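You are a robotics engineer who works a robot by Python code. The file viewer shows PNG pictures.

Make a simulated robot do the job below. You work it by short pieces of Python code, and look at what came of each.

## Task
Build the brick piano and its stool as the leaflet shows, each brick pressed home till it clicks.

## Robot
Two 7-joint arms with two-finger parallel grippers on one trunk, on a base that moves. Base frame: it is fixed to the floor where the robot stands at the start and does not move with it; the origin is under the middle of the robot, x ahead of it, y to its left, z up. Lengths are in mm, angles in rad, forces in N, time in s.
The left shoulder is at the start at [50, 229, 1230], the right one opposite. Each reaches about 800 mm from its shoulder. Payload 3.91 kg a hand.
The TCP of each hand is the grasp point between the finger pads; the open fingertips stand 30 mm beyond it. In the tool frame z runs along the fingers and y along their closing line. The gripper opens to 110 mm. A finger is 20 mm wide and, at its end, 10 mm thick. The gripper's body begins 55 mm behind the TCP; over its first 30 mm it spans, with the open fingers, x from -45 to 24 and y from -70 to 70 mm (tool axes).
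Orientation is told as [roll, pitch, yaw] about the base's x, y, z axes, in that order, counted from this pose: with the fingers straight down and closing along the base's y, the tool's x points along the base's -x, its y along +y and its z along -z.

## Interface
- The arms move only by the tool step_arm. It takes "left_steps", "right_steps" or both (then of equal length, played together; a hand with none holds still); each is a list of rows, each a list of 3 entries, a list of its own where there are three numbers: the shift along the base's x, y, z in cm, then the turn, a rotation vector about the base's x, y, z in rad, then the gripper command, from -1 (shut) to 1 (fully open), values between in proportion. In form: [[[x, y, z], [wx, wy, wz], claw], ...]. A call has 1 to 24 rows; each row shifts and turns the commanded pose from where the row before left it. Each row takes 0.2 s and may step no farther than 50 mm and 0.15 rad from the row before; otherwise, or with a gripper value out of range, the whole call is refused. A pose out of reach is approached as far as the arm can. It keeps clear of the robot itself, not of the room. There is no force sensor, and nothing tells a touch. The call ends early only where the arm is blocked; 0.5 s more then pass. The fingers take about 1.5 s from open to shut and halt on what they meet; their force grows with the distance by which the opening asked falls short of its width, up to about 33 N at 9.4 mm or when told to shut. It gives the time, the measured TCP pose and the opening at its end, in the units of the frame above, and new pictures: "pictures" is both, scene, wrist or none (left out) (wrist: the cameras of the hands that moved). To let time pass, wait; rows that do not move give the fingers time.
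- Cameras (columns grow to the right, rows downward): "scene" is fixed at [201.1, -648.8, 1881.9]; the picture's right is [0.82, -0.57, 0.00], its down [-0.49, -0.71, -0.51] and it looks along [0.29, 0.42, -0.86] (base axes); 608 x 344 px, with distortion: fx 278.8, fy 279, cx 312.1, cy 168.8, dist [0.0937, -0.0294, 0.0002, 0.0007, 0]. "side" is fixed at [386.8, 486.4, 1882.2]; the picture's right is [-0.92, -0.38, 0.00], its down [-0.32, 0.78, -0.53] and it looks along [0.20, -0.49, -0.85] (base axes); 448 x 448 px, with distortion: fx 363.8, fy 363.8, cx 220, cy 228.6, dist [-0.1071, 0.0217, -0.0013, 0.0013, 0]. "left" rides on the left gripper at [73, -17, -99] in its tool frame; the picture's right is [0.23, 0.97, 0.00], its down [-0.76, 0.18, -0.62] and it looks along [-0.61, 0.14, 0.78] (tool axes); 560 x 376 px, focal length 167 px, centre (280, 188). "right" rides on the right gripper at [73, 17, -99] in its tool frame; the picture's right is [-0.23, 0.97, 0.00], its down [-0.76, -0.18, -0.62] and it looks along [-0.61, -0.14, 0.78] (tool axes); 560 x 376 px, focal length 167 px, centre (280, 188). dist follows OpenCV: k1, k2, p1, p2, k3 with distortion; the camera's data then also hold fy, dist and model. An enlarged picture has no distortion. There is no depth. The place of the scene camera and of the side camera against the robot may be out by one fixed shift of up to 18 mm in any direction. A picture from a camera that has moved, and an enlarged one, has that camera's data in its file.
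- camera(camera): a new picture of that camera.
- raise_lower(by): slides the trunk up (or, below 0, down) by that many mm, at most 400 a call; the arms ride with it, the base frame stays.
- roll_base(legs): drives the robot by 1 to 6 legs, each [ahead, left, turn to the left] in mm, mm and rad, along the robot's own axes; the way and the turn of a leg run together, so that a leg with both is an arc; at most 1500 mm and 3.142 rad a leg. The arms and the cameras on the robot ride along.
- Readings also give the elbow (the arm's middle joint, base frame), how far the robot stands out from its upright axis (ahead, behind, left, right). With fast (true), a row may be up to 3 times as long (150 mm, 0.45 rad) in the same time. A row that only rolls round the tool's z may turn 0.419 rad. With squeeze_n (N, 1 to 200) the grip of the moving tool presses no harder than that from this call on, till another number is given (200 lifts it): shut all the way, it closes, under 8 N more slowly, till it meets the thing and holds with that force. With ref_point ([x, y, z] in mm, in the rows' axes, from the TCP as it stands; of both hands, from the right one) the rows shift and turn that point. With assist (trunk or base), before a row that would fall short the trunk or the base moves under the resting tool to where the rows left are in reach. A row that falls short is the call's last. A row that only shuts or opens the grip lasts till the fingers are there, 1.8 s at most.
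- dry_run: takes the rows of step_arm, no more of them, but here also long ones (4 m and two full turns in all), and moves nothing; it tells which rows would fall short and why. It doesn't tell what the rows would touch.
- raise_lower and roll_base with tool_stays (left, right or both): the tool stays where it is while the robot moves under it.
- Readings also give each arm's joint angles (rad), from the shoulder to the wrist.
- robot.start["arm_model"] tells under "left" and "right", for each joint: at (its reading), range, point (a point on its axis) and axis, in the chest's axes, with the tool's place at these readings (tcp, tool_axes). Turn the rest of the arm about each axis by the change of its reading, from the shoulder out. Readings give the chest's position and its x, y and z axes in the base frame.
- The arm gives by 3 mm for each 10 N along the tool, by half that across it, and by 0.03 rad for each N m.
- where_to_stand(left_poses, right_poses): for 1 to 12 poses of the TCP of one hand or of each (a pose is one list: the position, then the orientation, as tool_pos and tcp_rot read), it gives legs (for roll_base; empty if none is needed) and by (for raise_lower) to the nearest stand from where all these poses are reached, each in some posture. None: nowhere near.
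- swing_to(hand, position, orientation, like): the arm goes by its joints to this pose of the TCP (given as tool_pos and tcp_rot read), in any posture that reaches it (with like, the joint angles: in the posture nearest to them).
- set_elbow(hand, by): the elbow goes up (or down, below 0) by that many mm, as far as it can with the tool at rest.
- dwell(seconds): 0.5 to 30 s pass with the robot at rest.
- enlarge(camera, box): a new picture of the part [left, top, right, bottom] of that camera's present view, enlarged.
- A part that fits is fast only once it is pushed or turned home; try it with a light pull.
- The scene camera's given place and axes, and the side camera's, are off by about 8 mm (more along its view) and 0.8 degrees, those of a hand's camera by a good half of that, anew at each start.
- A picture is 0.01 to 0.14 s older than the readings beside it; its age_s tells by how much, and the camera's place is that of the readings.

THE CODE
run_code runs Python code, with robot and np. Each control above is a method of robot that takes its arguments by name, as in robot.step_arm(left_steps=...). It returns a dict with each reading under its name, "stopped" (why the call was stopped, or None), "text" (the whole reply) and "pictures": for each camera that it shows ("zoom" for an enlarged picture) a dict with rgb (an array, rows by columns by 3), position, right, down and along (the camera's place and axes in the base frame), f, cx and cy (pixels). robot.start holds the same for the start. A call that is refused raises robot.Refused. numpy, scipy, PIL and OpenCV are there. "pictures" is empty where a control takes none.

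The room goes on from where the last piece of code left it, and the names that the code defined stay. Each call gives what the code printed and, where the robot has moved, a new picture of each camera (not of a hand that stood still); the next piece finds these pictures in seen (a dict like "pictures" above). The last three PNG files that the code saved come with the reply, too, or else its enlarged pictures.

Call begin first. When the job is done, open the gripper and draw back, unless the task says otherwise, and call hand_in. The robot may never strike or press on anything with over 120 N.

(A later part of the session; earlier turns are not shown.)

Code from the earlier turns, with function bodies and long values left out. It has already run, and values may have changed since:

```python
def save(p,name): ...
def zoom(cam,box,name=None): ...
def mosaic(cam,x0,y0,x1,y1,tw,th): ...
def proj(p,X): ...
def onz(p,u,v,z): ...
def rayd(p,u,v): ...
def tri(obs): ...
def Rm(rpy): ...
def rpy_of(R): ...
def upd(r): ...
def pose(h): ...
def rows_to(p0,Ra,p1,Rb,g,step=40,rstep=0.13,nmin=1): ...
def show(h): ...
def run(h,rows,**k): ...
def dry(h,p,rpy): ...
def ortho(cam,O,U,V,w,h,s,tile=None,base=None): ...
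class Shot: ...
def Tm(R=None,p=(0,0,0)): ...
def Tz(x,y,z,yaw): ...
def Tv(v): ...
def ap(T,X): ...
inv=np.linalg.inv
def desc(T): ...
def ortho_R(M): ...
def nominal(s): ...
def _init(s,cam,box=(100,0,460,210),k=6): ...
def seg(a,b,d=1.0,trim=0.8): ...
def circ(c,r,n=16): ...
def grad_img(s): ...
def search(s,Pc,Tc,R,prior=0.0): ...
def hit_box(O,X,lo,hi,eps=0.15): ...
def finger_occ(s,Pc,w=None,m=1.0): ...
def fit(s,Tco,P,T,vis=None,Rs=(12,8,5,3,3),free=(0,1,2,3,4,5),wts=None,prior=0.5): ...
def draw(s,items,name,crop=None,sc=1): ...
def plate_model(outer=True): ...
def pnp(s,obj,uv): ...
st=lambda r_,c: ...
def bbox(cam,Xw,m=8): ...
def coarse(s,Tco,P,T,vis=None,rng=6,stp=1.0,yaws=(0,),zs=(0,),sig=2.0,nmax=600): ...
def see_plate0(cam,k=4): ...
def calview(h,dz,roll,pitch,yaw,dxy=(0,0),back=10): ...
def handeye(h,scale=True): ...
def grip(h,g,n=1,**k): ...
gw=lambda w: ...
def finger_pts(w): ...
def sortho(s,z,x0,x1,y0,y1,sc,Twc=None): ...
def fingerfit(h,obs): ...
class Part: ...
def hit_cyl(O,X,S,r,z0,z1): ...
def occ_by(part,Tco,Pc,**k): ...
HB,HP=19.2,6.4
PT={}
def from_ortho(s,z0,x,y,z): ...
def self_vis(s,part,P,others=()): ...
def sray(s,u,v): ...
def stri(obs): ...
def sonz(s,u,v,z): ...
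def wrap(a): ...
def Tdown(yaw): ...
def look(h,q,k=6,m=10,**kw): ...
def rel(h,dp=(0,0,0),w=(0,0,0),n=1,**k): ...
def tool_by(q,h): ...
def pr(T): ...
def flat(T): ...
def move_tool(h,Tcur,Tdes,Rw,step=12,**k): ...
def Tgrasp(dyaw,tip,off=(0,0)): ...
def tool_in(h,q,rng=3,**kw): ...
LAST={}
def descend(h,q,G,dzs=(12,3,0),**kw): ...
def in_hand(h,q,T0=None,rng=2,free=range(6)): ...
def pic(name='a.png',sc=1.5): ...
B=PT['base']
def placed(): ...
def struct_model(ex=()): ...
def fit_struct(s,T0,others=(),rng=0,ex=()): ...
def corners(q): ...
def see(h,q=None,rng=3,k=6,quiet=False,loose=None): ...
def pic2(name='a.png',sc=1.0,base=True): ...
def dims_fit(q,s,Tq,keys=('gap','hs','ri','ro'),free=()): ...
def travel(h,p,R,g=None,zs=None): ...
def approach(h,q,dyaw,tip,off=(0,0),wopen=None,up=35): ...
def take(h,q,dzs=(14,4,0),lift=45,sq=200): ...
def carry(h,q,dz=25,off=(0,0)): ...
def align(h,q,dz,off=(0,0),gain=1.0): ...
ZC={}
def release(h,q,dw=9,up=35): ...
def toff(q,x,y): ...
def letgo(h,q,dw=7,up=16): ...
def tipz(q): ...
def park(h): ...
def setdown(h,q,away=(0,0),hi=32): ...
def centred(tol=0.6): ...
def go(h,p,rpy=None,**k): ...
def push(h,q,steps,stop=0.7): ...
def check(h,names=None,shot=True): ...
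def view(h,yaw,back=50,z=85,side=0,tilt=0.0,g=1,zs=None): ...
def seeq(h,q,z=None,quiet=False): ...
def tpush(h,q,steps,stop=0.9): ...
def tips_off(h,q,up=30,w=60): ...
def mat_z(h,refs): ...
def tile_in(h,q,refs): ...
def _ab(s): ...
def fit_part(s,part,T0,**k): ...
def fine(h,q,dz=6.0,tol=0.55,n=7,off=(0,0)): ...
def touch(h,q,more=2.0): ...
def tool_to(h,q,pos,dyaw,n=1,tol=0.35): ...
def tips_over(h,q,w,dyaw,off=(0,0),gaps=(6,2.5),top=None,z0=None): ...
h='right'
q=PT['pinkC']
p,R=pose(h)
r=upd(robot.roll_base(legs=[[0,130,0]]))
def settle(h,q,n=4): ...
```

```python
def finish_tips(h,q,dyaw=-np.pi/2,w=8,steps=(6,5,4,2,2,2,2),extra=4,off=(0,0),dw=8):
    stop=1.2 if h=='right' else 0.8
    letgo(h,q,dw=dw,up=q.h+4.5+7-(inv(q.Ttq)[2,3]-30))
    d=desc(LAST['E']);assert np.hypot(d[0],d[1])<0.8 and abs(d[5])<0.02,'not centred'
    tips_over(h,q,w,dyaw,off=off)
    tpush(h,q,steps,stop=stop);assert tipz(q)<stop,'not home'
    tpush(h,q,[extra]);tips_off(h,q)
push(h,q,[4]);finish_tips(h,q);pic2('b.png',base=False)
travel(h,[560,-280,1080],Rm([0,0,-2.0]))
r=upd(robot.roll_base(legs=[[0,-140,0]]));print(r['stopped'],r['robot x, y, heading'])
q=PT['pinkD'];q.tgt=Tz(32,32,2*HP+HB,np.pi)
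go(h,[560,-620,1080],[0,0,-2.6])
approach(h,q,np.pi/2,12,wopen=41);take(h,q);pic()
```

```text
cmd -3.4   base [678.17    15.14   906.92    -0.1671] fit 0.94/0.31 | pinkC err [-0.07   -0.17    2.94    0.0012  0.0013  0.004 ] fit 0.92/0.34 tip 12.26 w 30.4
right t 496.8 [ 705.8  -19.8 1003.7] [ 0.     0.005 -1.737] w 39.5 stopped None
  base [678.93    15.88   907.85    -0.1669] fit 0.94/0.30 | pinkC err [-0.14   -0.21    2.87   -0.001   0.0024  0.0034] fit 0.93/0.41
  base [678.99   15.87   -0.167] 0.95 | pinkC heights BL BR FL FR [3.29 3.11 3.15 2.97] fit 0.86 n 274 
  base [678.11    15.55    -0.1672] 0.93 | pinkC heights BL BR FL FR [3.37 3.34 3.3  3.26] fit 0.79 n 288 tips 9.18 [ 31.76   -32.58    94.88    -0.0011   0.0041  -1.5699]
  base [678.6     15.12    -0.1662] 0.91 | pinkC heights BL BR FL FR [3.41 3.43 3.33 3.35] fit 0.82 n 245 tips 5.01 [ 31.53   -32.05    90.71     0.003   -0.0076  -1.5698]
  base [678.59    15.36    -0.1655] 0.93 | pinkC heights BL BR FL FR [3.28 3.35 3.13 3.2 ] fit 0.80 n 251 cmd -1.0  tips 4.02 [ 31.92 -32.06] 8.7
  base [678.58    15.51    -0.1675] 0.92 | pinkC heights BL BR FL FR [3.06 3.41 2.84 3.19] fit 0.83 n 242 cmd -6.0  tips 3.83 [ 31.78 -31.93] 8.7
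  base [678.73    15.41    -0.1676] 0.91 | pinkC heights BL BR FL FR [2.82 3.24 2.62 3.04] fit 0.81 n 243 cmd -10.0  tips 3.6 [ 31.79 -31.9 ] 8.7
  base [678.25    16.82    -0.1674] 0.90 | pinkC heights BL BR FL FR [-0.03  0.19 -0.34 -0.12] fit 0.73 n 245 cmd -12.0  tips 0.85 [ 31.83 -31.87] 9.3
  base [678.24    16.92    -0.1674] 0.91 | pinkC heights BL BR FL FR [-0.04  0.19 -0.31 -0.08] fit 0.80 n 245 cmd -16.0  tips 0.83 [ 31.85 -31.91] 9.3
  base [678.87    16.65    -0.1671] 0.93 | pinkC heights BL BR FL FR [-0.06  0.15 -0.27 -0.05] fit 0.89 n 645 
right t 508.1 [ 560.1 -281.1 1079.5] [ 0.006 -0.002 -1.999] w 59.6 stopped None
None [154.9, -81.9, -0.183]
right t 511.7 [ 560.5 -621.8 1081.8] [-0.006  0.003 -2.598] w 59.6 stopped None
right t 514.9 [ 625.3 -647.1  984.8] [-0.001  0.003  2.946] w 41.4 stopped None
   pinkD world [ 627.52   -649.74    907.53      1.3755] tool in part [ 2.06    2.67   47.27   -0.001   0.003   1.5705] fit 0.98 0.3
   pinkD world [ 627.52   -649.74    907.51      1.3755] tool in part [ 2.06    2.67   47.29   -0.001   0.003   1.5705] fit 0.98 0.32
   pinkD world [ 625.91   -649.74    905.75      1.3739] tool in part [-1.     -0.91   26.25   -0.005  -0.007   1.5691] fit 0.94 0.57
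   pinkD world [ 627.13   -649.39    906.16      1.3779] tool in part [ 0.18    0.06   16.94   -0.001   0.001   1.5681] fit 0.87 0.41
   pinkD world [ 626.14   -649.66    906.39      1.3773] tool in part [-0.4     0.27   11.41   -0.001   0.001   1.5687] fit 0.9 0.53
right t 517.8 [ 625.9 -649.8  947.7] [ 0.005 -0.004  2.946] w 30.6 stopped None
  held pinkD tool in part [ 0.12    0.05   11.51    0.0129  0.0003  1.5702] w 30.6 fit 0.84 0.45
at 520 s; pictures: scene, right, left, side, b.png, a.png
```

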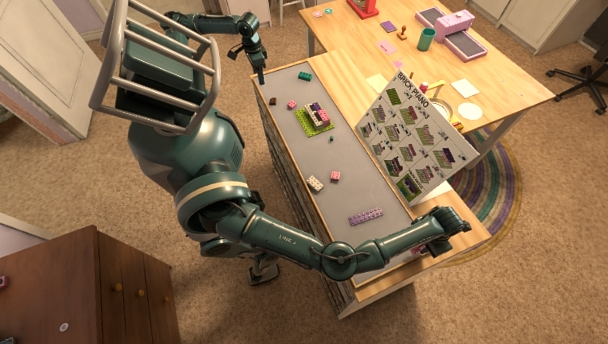

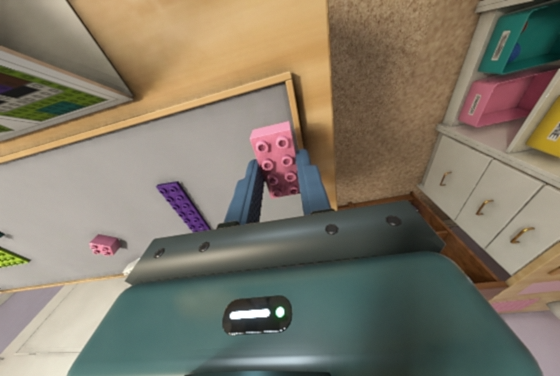

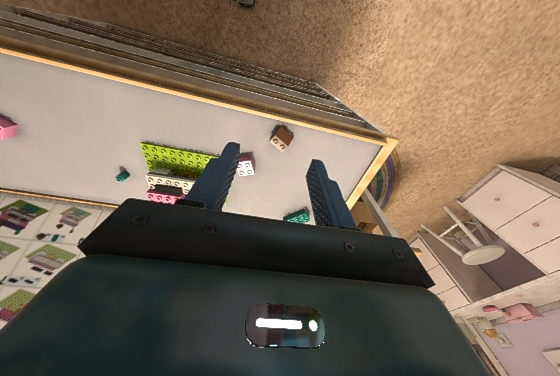

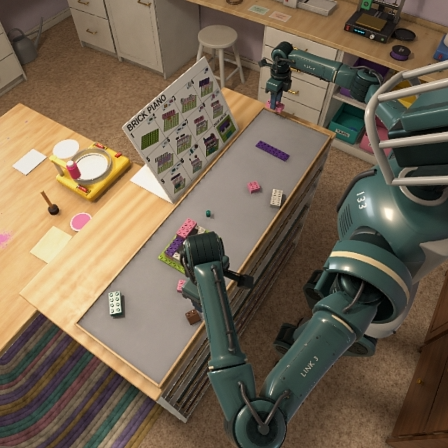

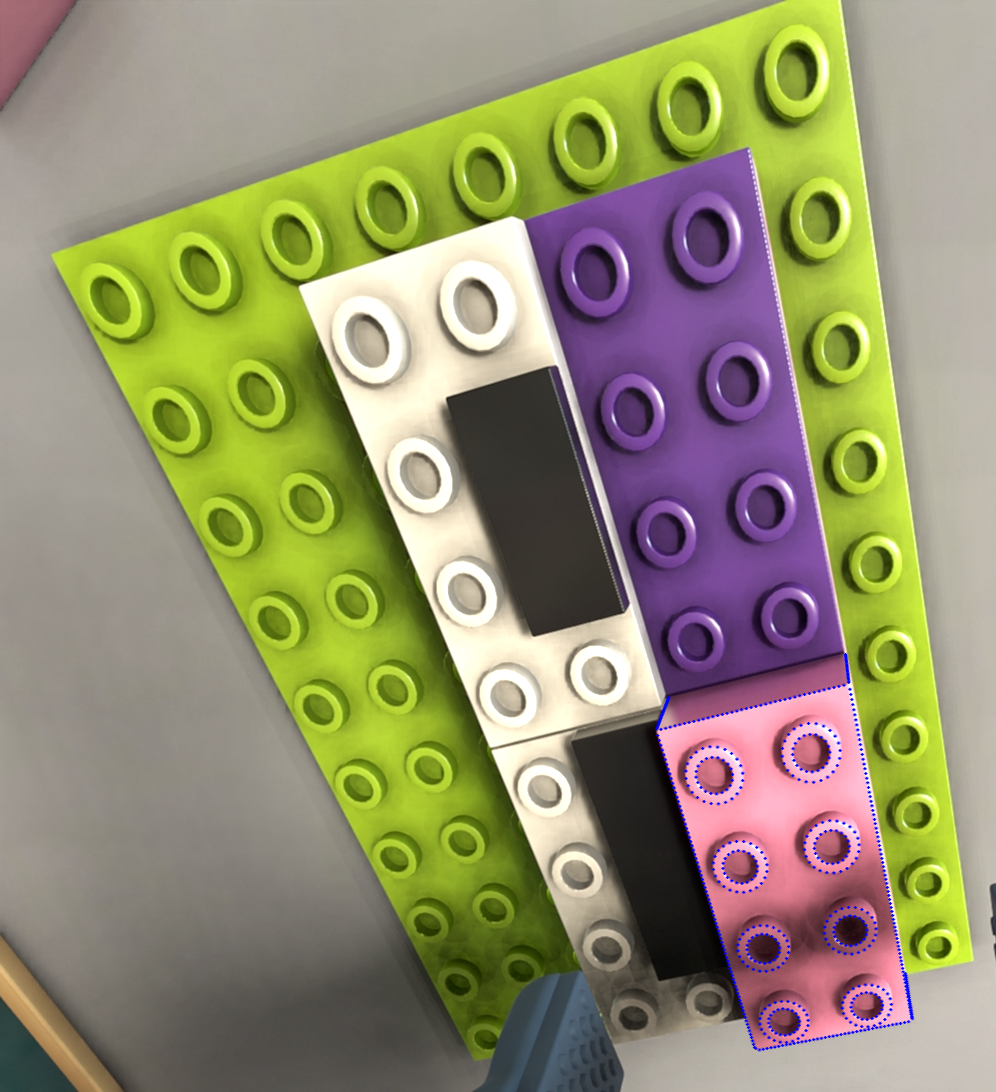

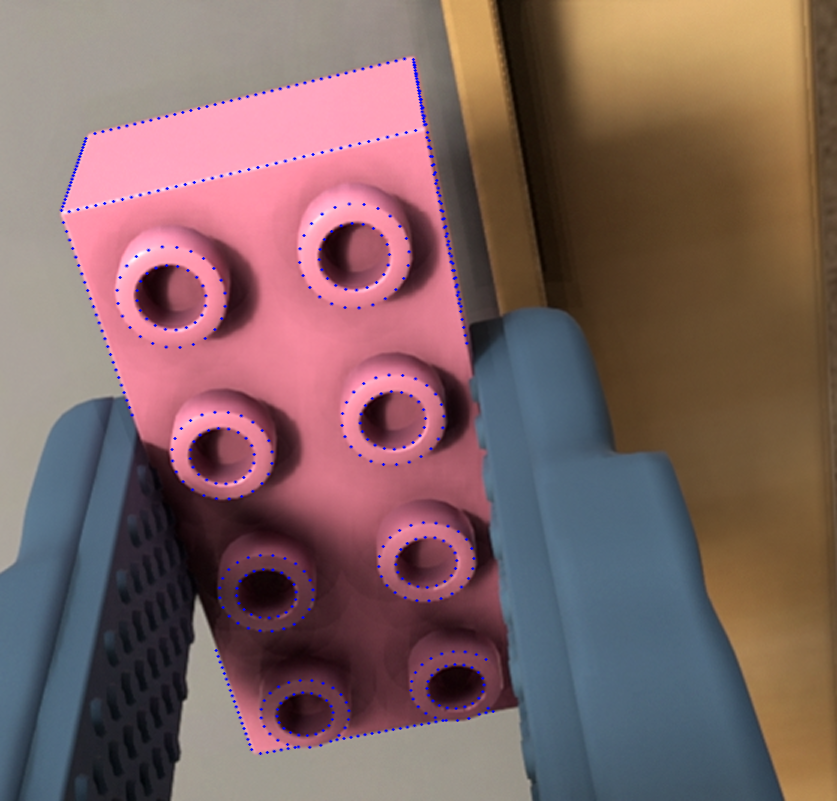

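```python
p,R=pose(h);go(h,[p[0],p[1],1075],step=30);go(h,[530,-630,1080]);go(h,[540,-400,1080],[0,0,-1.9])
r=upd(robot.roll_base(legs=[[0,140,0]]));print(r['stopped'],r['robot x, y, heading']);in_hand(h,q)
setdown(h,q,(1,1),hi=30);print(settle(h,q));pic2()
```

```text
right t 520.7 [ 626.3 -651.5 1075.6] [ 0.005 -0.001  2.946] w 30.6 stopped None
right t 521.7 [ 527.8 -627.5 1079.9] [ 0.006 -0.003  2.947] w 30.6 stopped None
right t 524.6 [ 541.7 -400.5 1079.1] [-0.003  0.005 -1.901] w 30.6 stopped None
None [183.2, 58.2, -0.179]
  held pinkD tool in part [ 0.02    0.36   10.96   -0.0003 -0.0032  1.5701] w 30.6 fit 0.91 0.36
right t 530.6 [ 722.9   46.5 1011.3] [ 0.    -0.005 -1.738] w 30.6 stopped None
  base [677.47    16.5    906.78    -0.1661] fit 0.93/0.31 | pinkD err [-7.84   -5.62   31.53    0.0044 -0.0071 -0.002 ] fit 0.89/0.39 tip 10.84 w 30.6
  base [676.98    15.25   907.24    -0.1658] fit 0.93/0.31 | pinkD err [-2.7    -3.36   14.39   -0.004  -0.0032 -0.0014] fit 0.90/0.38 tip 10.85 w 30.6
  base [676.85    16.5    907.01    -0.1674] fit 0.92/0.29 | pinkD err [-0.78   -0.7     7.9    -0.0052 -0.0034 -0.0017] fit 0.90/0.37 tip 10.82 w 30.6
  base [677.36    17.24   906.96    -0.1636] fit 0.92/0.29 | pinkD err [ 0.33   -0.05    5.08    0.0064  0.0001  0.0035] fit 0.93/0.36 tip 10.83 w 30.6
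cmd 2.0   base [676.11    16.33   907.13    -0.1593] fit 0.91/0.31 | pinkD err [0.07   0.15   3.47   0.0082 0.0038 0.0011] fit 0.83/0.37 tip 10.97 w 30.6
cmd 0.0   base [676.04    16.31   907.13    -0.1595] fit 0.91/0.30 | pinkD err [0.11   0.22   3.22   0.0079 0.0003 0.0015] fit 0.83/0.35 tip 11.04 w 30.6
True
at 534 s; pictures: scene, right, left, side, a.png
```

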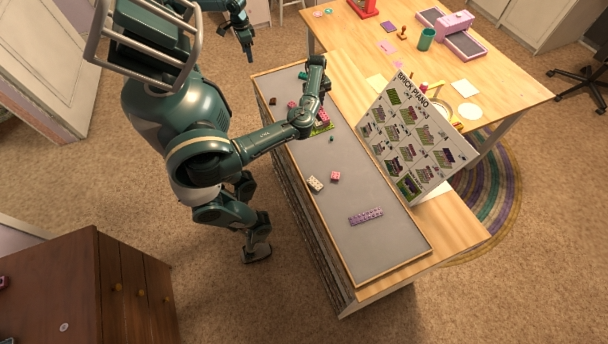

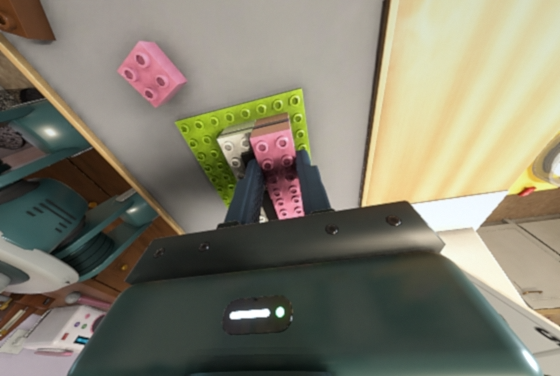

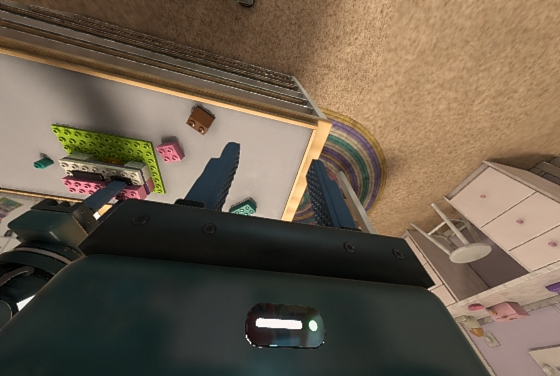

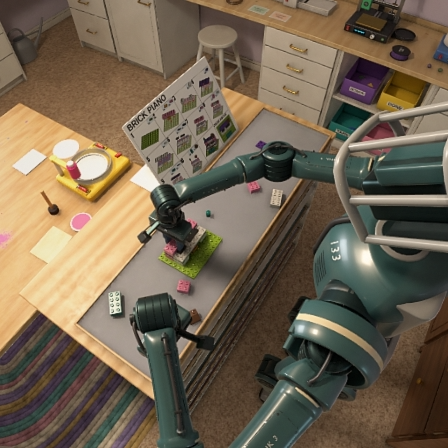

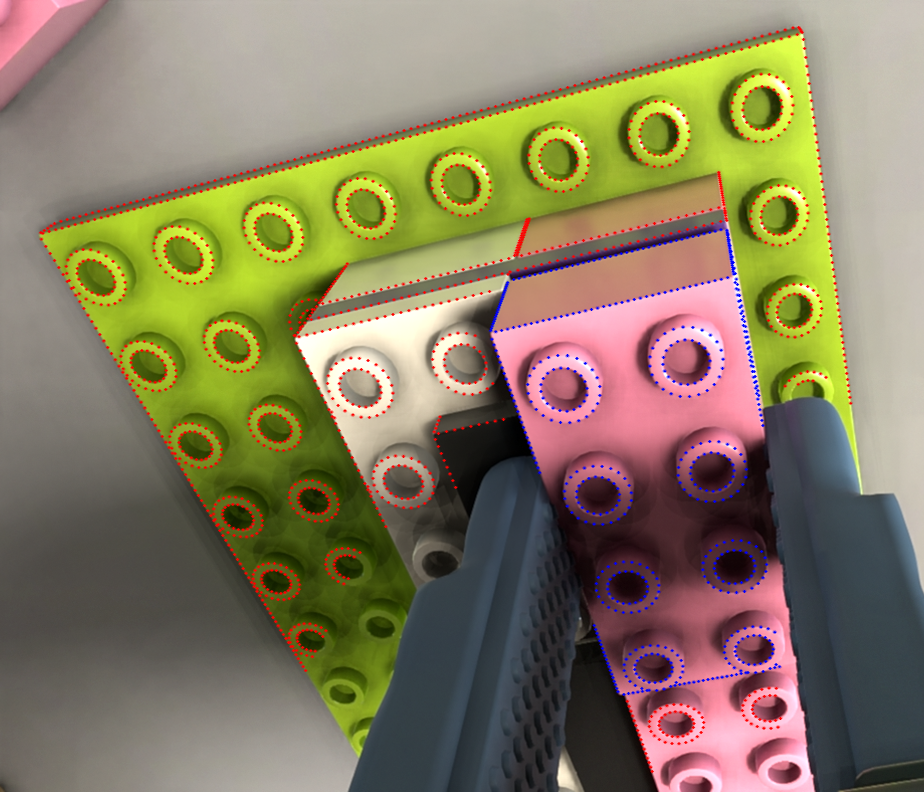

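```python
finish_tips(h,q,off=(0.5,0.5));pic2('b.png',base=False)
ZS=1085.
q=PT['wbrick'];q.tgt=Tz(32,0,2*HP+2*HB,0);q.T[2,3]=907
approach(h,q,-np.pi/2,10,wopen=41);take(h,q)
setdown(h,q,(0,0),hi=24);print(settle(h,q));pic2()
```

```text
right t 536.4 [ 713.    41.8 1003.2] [ 0.01  -0.006 -1.73 ] w 39.4 stopped None
  base [675.98    16.1    907.23    -0.1585] fit 0.89/0.32 | pinkD err [ 0.45    0.38    2.83    0.0113 -0.0116 -0.0011] fit 0.90/0.40
  base [676.02    16.08    -0.1586] 0.93 | pinkD heights BL BR FL FR [3.26 3.48 3.04 3.26] fit 0.78 n 293 
  base [676.68    14.97    -0.1578] 0.93 | pinkD heights BL BR FL FR [3.29 3.55 3.06 3.32] fit 0.76 n 280 tips 8.87 [32.61   32.49   94.57   -0.0008 -0.0047 -1.5712]
  base [676.33    15.97    -0.1591] 0.92 | pinkD heights BL BR FL FR [3.31 3.63 3.11 3.42] fit 0.75 n 258 tips 5.69 [32.21   32.43   91.39    0.0022  0.0036 -1.5709]
  base [676.61    16.92    -0.1587] 0.92 | pinkD heights BL BR FL FR [3.35 3.45 3.15 3.26] fit 0.76 n 249 cmd -0.3  tips 4.06 [32.22 32.31] 8.9
  base [676.75    16.84    -0.1587] 0.93 | pinkD heights BL BR FL FR [3.19 3.12 2.92 2.84] fit 0.76 n 245 cmd -5.3  tips 3.83 [32.17 32.33] 8.9
  base [676.2     17.12    -0.1584] 0.93 | pinkD heights BL BR FL FR [2.95 2.99 2.57 2.61] fit 0.80 n 224 cmd -9.3  tips 3.49 [31.92 32.36] 8.9
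  base [675.55    16.25    -0.1584] 0.93 | pinkD heights BL BR FL FR [ 0.23 -0.   -0.21 -0.44] fit 0.73 n 241 cmd -11.3  tips 0.83 [31.9  32.35] 8.9
  base [675.69    16.37    -0.1585] 0.94 | pinkD heights BL BR FL FR [ 0.32  0.24 -0.01 -0.1 ] fit 0.79 n 218 cmd -15.3  tips 0.79 [31.9  32.25] 8.9
  base [675.91    17.78    -0.1568] 0.95 | pinkD heights BL BR FL FR [ 0.17 -0.05 -0.11 -0.33] fit 0.82 n 642 
right t 550.0 [ 494.6 -253.7  980.5] [ 0.     0.    -1.401] w 41.3 stopped None
   wbrick world [ 493.1    -256.42    905.88      0.1728] tool in part [ 2.01    2.21   44.22   -0.001  -0.     -1.5738] fit 0.9 0.3
   wbrick world [ 493.11   -256.42    905.89      0.1726] tool in part [ 2.      2.21   44.21   -0.001   0.     -1.5736] fit 0.89 0.27
   wbrick world [ 492.4    -257.58    906.72      0.1719] tool in part [-0.15   -0.3    24.88   -0.001   0.     -1.5729] fit 0.9 0.26
   wbrick world [ 494.45   -256.91    907.05      0.1721] tool in part [ 0.47   -1.09   14.15   -0.001   0.001  -1.5651] fit 0.91 0.3
   wbrick world [ 493.16   -256.13    906.77      0.1711] tool in part [ 0.14   -0.6     9.93   -0.003   0.002  -1.5731] fit 0.91 0.3
right t 553.1 [ 493.4 -256.6  946.7] [-0.003  0.002 -1.402] w 30.4 stopped None
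  held wbrick tool in part [ 0.11   -0.44    9.8    -0.0039  0.0008 -1.5717] w 30.4 fit 0.94 0.3
right t 560.3 [ 708.9   10.7 1020.5] [-0.009  0.003 -1.73 ] w 30.4 stopped None
  base [675.81   15.91  906.38   -0.157] fit 0.94/0.34 | wbrick err [ 1.59    0.76   23.1     0.0023  0.0063  0.0003] fit 0.88/0.37 tip 9.69 w 30.4
  base [676.75    17.1    907.09    -0.1571] fit 0.91/0.36 | wbrick err [-0.2     0.04   14.49   -0.0015 -0.001   0.0006] fit 0.93/0.37 tip 9.72 w 30.4
  base [677.27    16.21   907.24    -0.1584] fit 0.93/0.34 | wbrick err [-0.47    0.15    8.14   -0.0023  0.0006  0.    ] fit 0.93/0.32 tip 9.71 w 30.4
  base [676.31    17.16   906.6     -0.1574] fit 0.93/0.35 | wbrick err [ 0.51   -0.6     6.88   -0.0025  0.0018 -0.0011] fit 0.92/0.35 tip 9.70 w 30.4
  base [676.82    17.26   905.45    -0.1552] fit 0.93/0.34 | wbrick err [-0.55    0.19    5.67   -0.002   0.001   0.0003] fit 0.93/0.32 tip 9.68 w 30.4
  base [675.93    16.23   906.95    -0.1598] fit 0.90/0.36 | wbrick err [-0.1     0.73    5.19   -0.0046  0.0054 -0.0006] fit 0.88/0.30 tip 9.87 w 30.4
  base [675.93    16.54   906.02    -0.1578] fit 0.94/0.33 | wbrick err [ 0.22    0.23    6.51    0.005  -0.      0.0004] fit 0.91/0.31 tip 9.85 w 30.4
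cmd 2.0   base [676.63    17.14   905.08    -0.1584] fit 0.93/0.33 | wbrick err [-0.14   -0.11    3.49    0.0032  0.0024  0.0012] fit 0.89/0.35 tip 9.85 w 30.4
cmd 0.0   base [676.68    17.12   905.01    -0.1584] fit 0.93/0.32 | wbrick err [-0.14   -0.12    3.25    0.0031  0.0009  0.0015] fit 0.88/0.36 tip 9.83 w 30.4
True
at 565 s; pictures: scene, right, side, b.png, a.png
```

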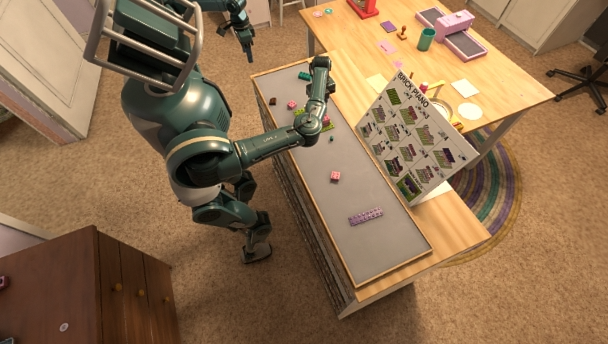

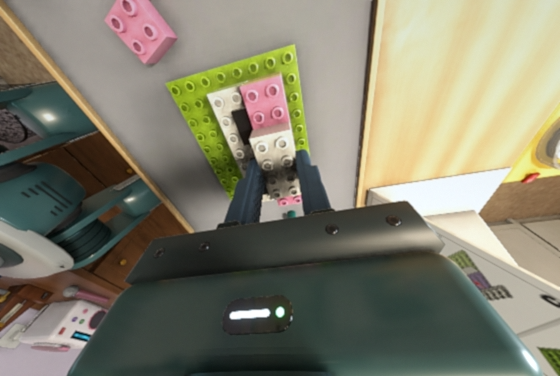

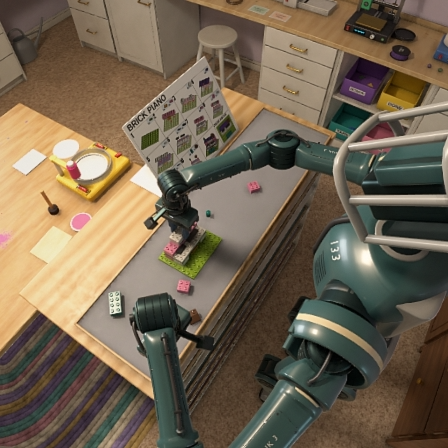

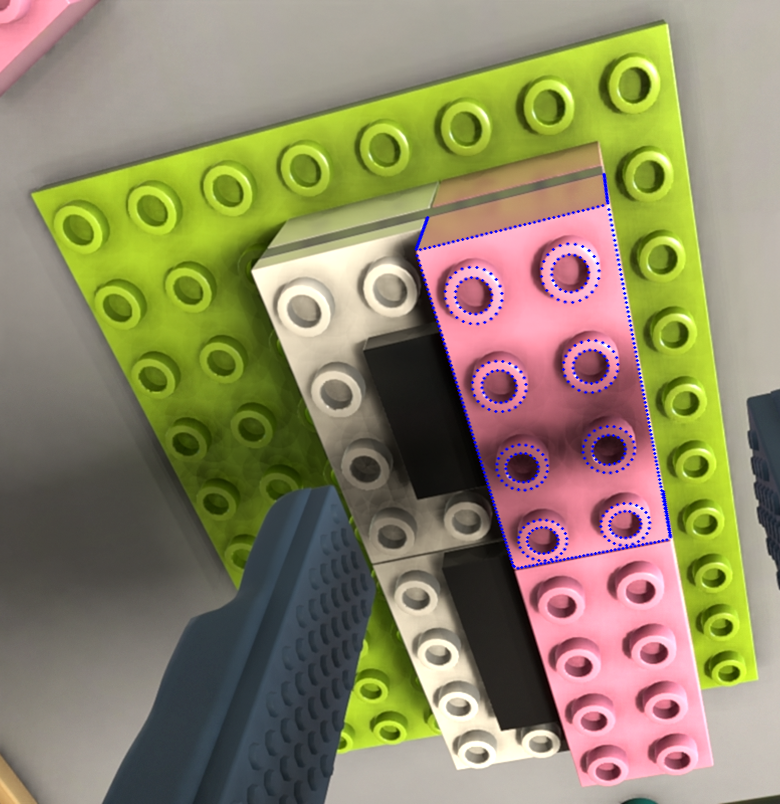

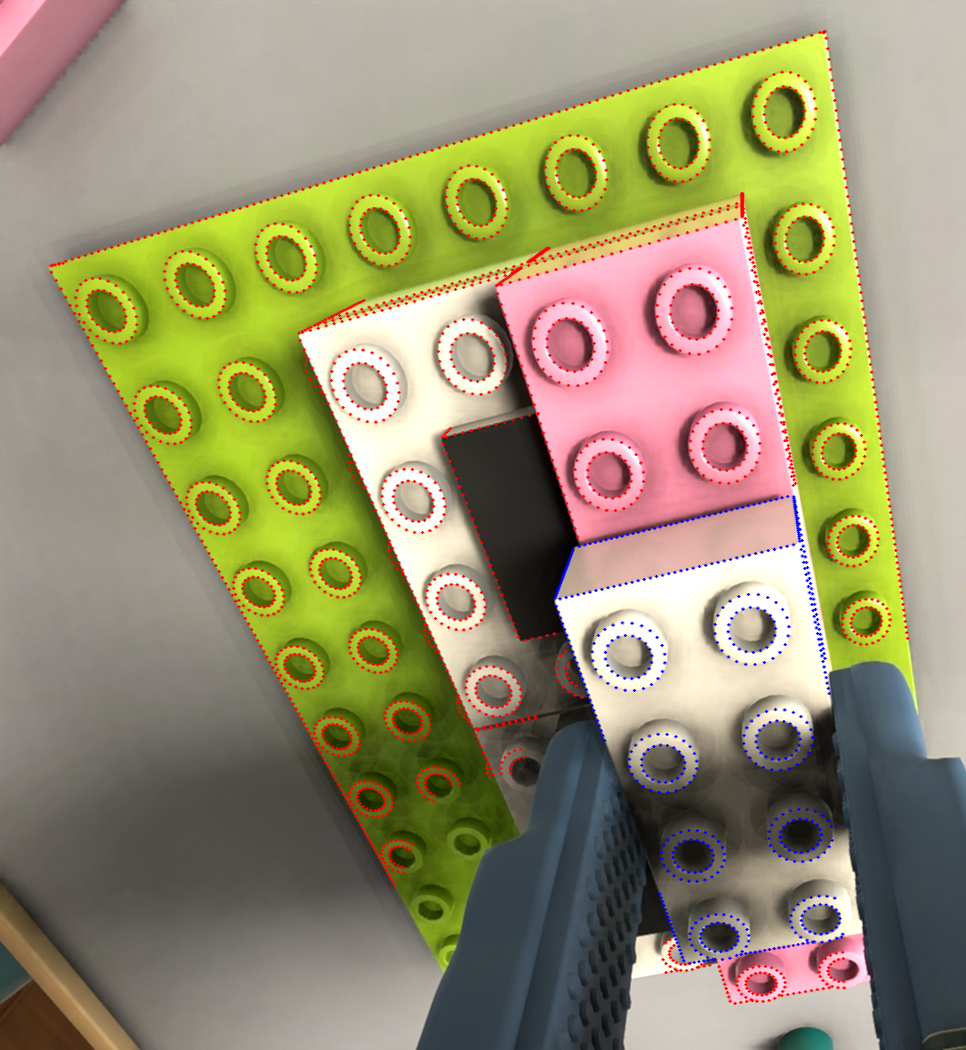

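```python
def finish_grip(h,q,steps,extra=3,dw=8):
    push(h,q,steps);assert LAST['E'][2,3]<0.7,'not home'
    push(h,q,[extra]);release(h,q,dw=dw);seeq(h,q);print()
finish_grip(h,q,[4,4,2,2,2,2])
q=PT['p2B'];q.tgt=Tz(32,-48,2*HP+2*HB,-np.pi/2);q.T[2,3]=907
approach(h,q,0,7,wopen=41);take(h,q)
setdown(h,q,(0,-1),hi=32);print(settle(h,q));pic2()
```

```text
cmd -4.0   base [677.73    16.92   907.6     -0.1587] fit 0.93/0.33 | wbrick err [-0.16   -0.15    2.8     0.0033  0.0014  0.0014] fit 0.88/0.35 tip 9.90 w 30.4
cmd -8.0   base [677.81    16.84   907.64    -0.1586] fit 0.92/0.34 | wbrick err [-0.16   -0.13    2.34    0.0048 -0.0005  0.0012] fit 0.90/0.36 tip 9.90 w 30.4
cmd -10.0   base [675.43    16.72   906.88    -0.1587] fit 0.94/0.34 | wbrick err [-0.08    0.03    0.15    0.0076 -0.0008  0.0002] fit 0.93/0.33 tip 9.74 w 30.4
cmd -13.0   base [675.28    16.55   906.87    -0.1575] fit 0.93/0.32 | wbrick err [-0.11   -0.02   -0.04    0.0027  0.0002  0.0005] fit 0.92/0.38 tip 9.80 w 30.4
right t 569.8 [ 708.1   10.8 1031.7] [ 0.007  0.003 -1.734] w 39.0 stopped None
  base [678.57    16.75   906.16    -0.1624] fit 0.95/0.30 | wbrick err [ 0.24    0.69    0.89    0.0132 -0.0087 -0.0009] fit 0.82/0.55
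  base [678.57    16.75    -0.1624] 0.95 | wbrick heights BL BR FL FR [ 0.07  0.03 -0.19 -0.23] fit 0.85 n 560 
right t 575.3 [ 576.6 -272.1  977.8] [-0.004  0.    -0.809] w 41.1 stopped None
   p2B world [ 577.46   -274.73    905.76     -0.8073] tool in part [-2.42    1.13   42.14   -0.004   0.     -0.0017] fit 0.95 0.3
   p2B world [ 577.45   -274.73    905.74     -0.8074] tool in part [-2.41    1.13   42.16   -0.004   0.     -0.0016] fit 0.94 0.29
   p2B world [ 579.08   -275.24    906.48     -0.8085] tool in part [-0.03    0.75   20.42   -0.005   0.002  -0.0005] fit 0.93 0.32
   p2B world [ 577.77   -274.73    907.36     -0.8107] tool in part [-0.56   -0.25   12.04    0.005   0.002   0.0017] fit 0.88 0.4
   p2B world [ 579.1    -274.39    906.71     -0.8146] tool in part [ 0.68   -1.33    7.49    0.004   0.004   0.0026] fit 0.9 0.42
right t 578.5 [ 578.6 -275.8  944.2] [ 0.004  0.004 -0.812] w 30.3 stopped None
  held p2B tool in part [ 0.22   -0.01    8.      0.0075  0.0052  0.0002] w 30.3 fit 0.95 0.27
right t 584.8 [ 702.8  -42.1 1028.3] [ 0.005  0.003 -1.729] w 30.3 stopped None
  base [679.12  15.18 906.53  -0.16] fit 0.91/0.39 | p2B err [ 4.05    1.14   33.12    0.002   0.0033  0.0021] fit 0.85/0.41 tip 7.30 w 30.3
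  base [678.64    16.82   906.24    -0.1598] fit 0.89/0.37 | p2B err [ 3.53   -0.2    13.61   -0.0098 -0.0044 -0.0007] fit 0.91/0.40 tip 7.81 w 30.3
  base [678.07    17.17   907.16    -0.1625] fit 0.89/0.38 | p2B err [-0.18   -0.03    9.43   -0.0011  0.0092  0.001 ] fit 0.92/0.27 tip 7.07 w 30.3
  base [677.72    17.29   907.84    -0.1614] fit 0.90/0.36 | p2B err [-0.36   -0.49    6.46    0.0044  0.0063  0.0003] fit 0.91/0.29 tip 7.05 w 30.3
  base [679.36    16.23   906.38    -0.1626] fit 0.90/0.39 | p2B err [-0.19    0.76    6.46    0.0047  0.0008  0.0009] fit 0.91/0.32 tip 6.88 w 30.3
  base [678.26    16.5    906.95    -0.1589] fit 0.89/0.38 | p2B err [-0.02    0.69    5.67    0.0056 -0.0005  0.0018] fit 0.89/0.32 tip 6.90 w 30.3
  base [678.19    16.54   907.03    -0.1588] fit 0.89/0.39 | p2B err [ 0.05    0.72    5.42    0.005  -0.0008  0.0013] fit 0.90/0.32 tip 6.96 w 30.3
  base [679.85    16.96   907.63    -0.1627] fit 0.93/0.39 | p2B err [-0.05    0.95    6.46    0.0067  0.0045  0.0059] fit 0.88/0.33 tip 6.79 w 30.3
  base [677.83   16.22  906.47   -0.159] fit 0.90/0.40 | p2B err [ 0.42   -0.76    6.35   -0.0077 -0.0036 -0.0064] fit 0.89/0.32 tip 7.04 w 30.3
  base [678.47    16.2    907.41    -0.1616] fit 0.91/0.40 | p2B err [ 0.66    0.08    4.79   -0.0123 -0.0078 -0.006 ] fit 0.88/0.28 tip 7.50 w 30.3
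cmd 2.0   base [679.46    16.56   907.03    -0.1601] fit 0.92/0.39 | p2B err [-0.04   -0.13    3.38   -0.0118 -0.0065 -0.0076] fit 0.86/0.32 tip 7.48 w 30.3
cmd 0.0   base [679.46    16.59   906.92    -0.1607] fit 0.91/0.39 | p2B err [-0.13   -0.12    3.24   -0.0128 -0.0055 -0.0075] fit 0.88/0.29 tip 7.41 w 30.3
True
at 591 s; pictures: scene, right, side, a.png
```

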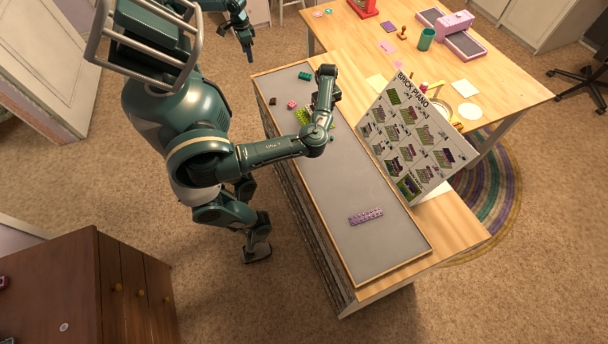

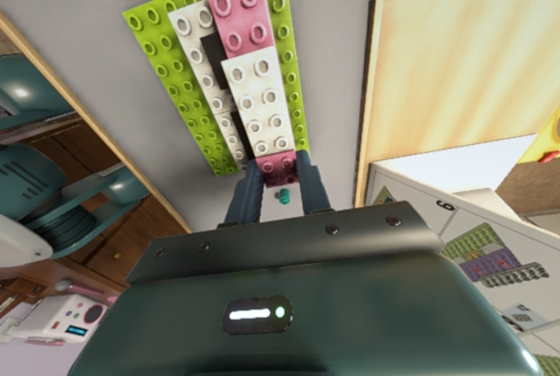

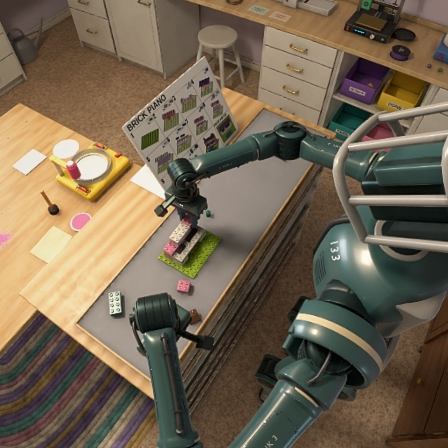

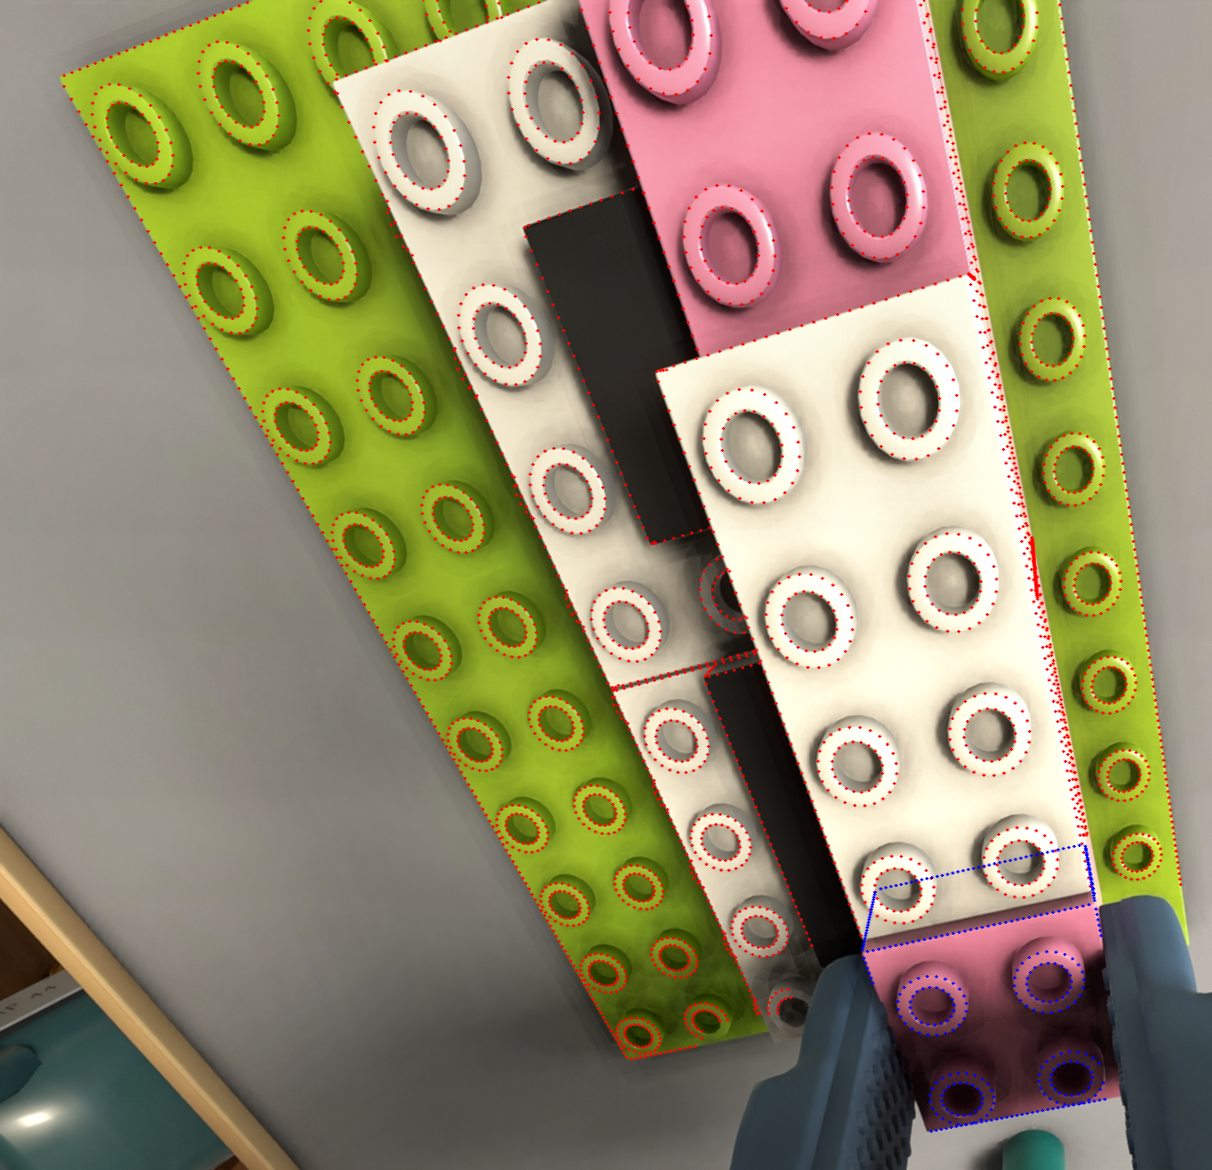

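```python
push(h,q,[3,2,2,2],stop=1.0);assert LAST['E'][2,3]<1.0
push(h,q,[3]);release(h,q,dw=8);seeq(h,q);print();pic2('b.png',base=False)
park(h)
h='left';q=PT['p2A'];q.tgt=Tz(32,48,2*HP+2*HB,0)
print(ap(inv(q.T),ap(B.T,corners(B)))[::2].round(1))
approach(h,q,-np.pi/2,7,wopen=41);take(h,q)
setdown(h,q,(0,1),hi=32);print(settle(h,q));pic2()
```

```text
cmd -3.0   base [679.01    17.16   906.56    -0.1583] fit 0.91/0.40 | p2B err [-0.14   -0.1     2.83   -0.0094 -0.0053 -0.0063] fit 0.89/0.30 tip 7.39 w 30.3
cmd -5.0   base [678.97    17.27   906.64    -0.1592] fit 0.90/0.40 | p2B err [-0.37    0.1     2.82   -0.002  -0.0021 -0.0031] fit 0.92/0.27 tip 7.11 w 30.3
cmd -7.0   base [679.17    17.18   907.06    -0.1592] fit 0.90/0.41 | p2B err [-1.6     0.81    1.87    0.0153  0.0064  0.0045] fit 0.84/0.47 tip 5.55 w 30.3
Traceback (most recent call last):
  File "code83", line 1, in <module>
    push(h,q,[3,2,2,2],stop=1.0);assert LAST['E'][2,3]<1.0
                                        ^^^^^^^^^^^^^^^^^^
AssertionError
at 592 s; pictures: scene, right, side, 4285_zoom.png, 4286_zoom.png, 4287_zoom.png
```

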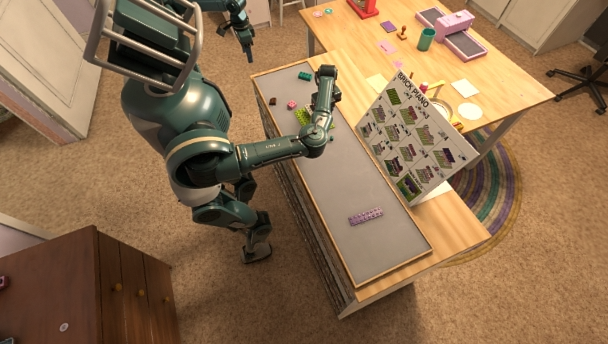

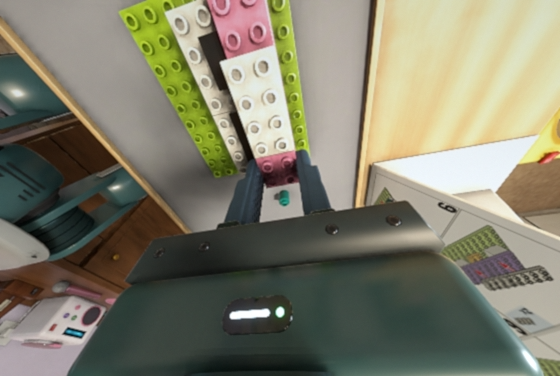

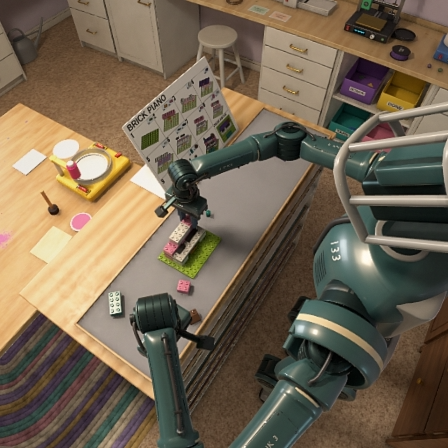

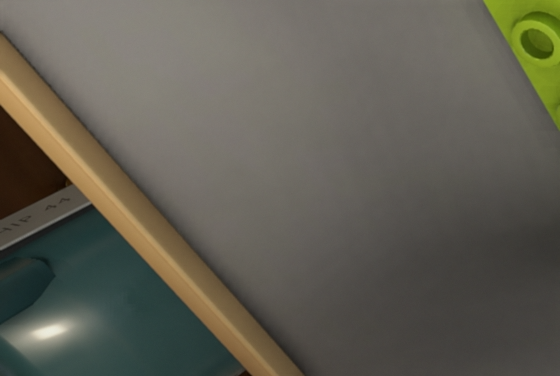

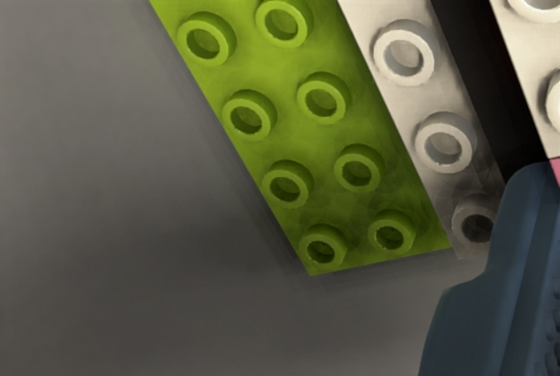

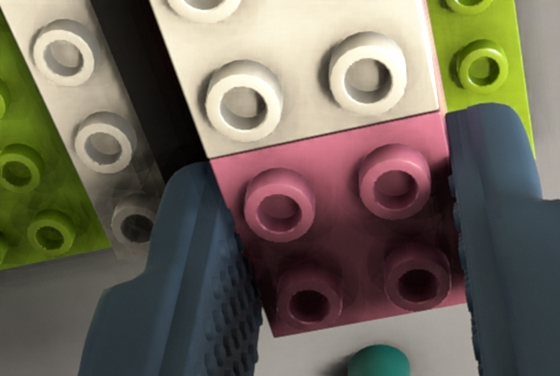

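```python
seeq(h,q,z=0);print(pr(LAST['Tbt']))
rel(h,(0,0,-3));ZC[h]-=3;seeq(h,q,z=0);print(pr(LAST['Tbt']))
release(h,q,dw=8);seeq(h,q);print();pic2('b.png',base=False)
assert abs(LAST['H']).max()<0.9
park(h)
h='left';q=PT['p2A'];q.tgt=Tz(32,48,2*HP+2*HB,0)
print(ap(inv(q.T),ap(B.T,corners(B)))[::2].round(1))
approach(h,q,-np.pi/2,7,wopen=41);take(h,q)
setdown(h,q,(0,1),hi=32);print(settle(h,q));pic2()
```

```text
base [679.17    17.18    -0.1592] 0.89 | p2B heights BL BR FL FR [-0.23 -0.14 -0.16 -0.08] fit 0.87 n 247 [ 32.07   -48.22    88.62     0.0005  -0.0087  -1.5738]
  base [679.04    17.22    -0.1592] 0.89 | p2B heights BL BR FL FR [-0.26 -0.21 -0.27 -0.22] fit 0.90 n 249 [ 31.98   -48.26    88.54     0.0029  -0.0076  -1.5738]
right t 595.8 [ 702.6  -37.1 1030. ] [ 0.002 -0.007 -1.733] w 39.3 stopped None
  base [679.13    15.23   906.86    -0.1586] fit 0.91/0.37 | p2B err [ 0.5    -0.44   -1.06   -0.0134 -0.0085 -0.0061] fit 0.93/0.32
  base [679.13    15.23    -0.1586] 0.91 | p2B heights BL BR FL FR [-0.33 -0.4  -0.47 -0.53] fit 0.89 n 346 
right t 600.5 [ 449.  -330.4 1111.5] [ 0.005  0.001 -0.17 ] w 39.3 stopped None
[[ -76.6 -181.8    0.2]
 [ -20.2  -32.7    0.2]
 [  42.6 -226.9    0.2]
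 [  98.9  -77.8    0.2]]
left t 605.1 [644.2 138.7 981. ] [ 0.001  0.001 -1.366] w 41.0 stopped None
   p2A world [641.08   139.63   906.22     0.2094] tool in part [ 2.85   -1.56   44.88    0.001   0.001  -1.5754] fit 0.96 0.32
   p2A world [641.09   139.62   906.17     0.2095] tool in part [ 2.85   -1.55   44.93    0.001   0.001  -1.5755] fit 0.96 0.35
   p2A world [641.47   139.66   907.35     0.2079] tool in part [-0.51   -0.16   20.05    0.      0.001  -1.5669] fit 0.97 0.35
   p2A world [642.21   140.41   906.23     0.2067] tool in part [ 0.25    0.75    9.97    0.      0.002  -1.5657] fit 0.97 0.34
   p2A world [641.06   139.71   908.1      0.2059] tool in part [-0.59    0.42    6.7     0.001  -0.011  -1.5739] fit 0.96 0.37
left t 608.4 [640.4 139.8 944.8] [ 0.001 -0.009 -1.368] w 30.5 stopped None
  held p2A tool in part [-0.      0.58    7.     -0.0001 -0.0082 -1.5781] w 30.5 fit 0.95 0.33
left t 614.2 [ 716.4   62.  1030.1] [ 0.    -0.006 -1.735] w 30.5 stopped None
  base [678.46    16.72   907.27    -0.1572] fit 0.93/0.28 | p2A err [-1.57    2.58   34.63    0.0017  0.0142 -0.0059] fit 0.92/0.50 tip 6.78 w 30.5
  base [678.73    16.65   906.36    -0.1559] fit 0.95/0.26 | p2A err [-0.43    3.03   12.78    0.0028  0.0003 -0.0058] fit 0.91/0.38 tip 6.71 w 30.5
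  base [678.91    16.9    907.15    -0.1575] fit 0.94/0.27 | p2A err [ 0.21    0.86    7.57   -0.0032  0.0086  0.0012] fit 0.88/0.50 tip 6.62 w 30.5
  base [678.51    15.76   907.73    -0.1558] fit 0.94/0.27 | p2A err [ 0.04   -0.13    6.61   -0.0003 -0.0086  0.0032] fit 0.92/0.37 tip 6.73 w 30.5
cmd 2.0   base [680.35    16.07   908.37    -0.1573] fit 0.94/0.28 | p2A err [-0.25   -0.3     3.18   -0.0001 -0.0069  0.0024] fit 0.91/0.43 tip 6.70 w 30.5
cmd 0.0   base [680.52    16.31   908.23    -0.1556] fit 0.94/0.27 | p2A err [-0.23   -0.3     2.82   -0.002  -0.0079  0.0012] fit 0.93/0.43 tip 6.75 w 30.5
True
at 617 s; pictures: scene, right, left, side, b.png, a.png
```

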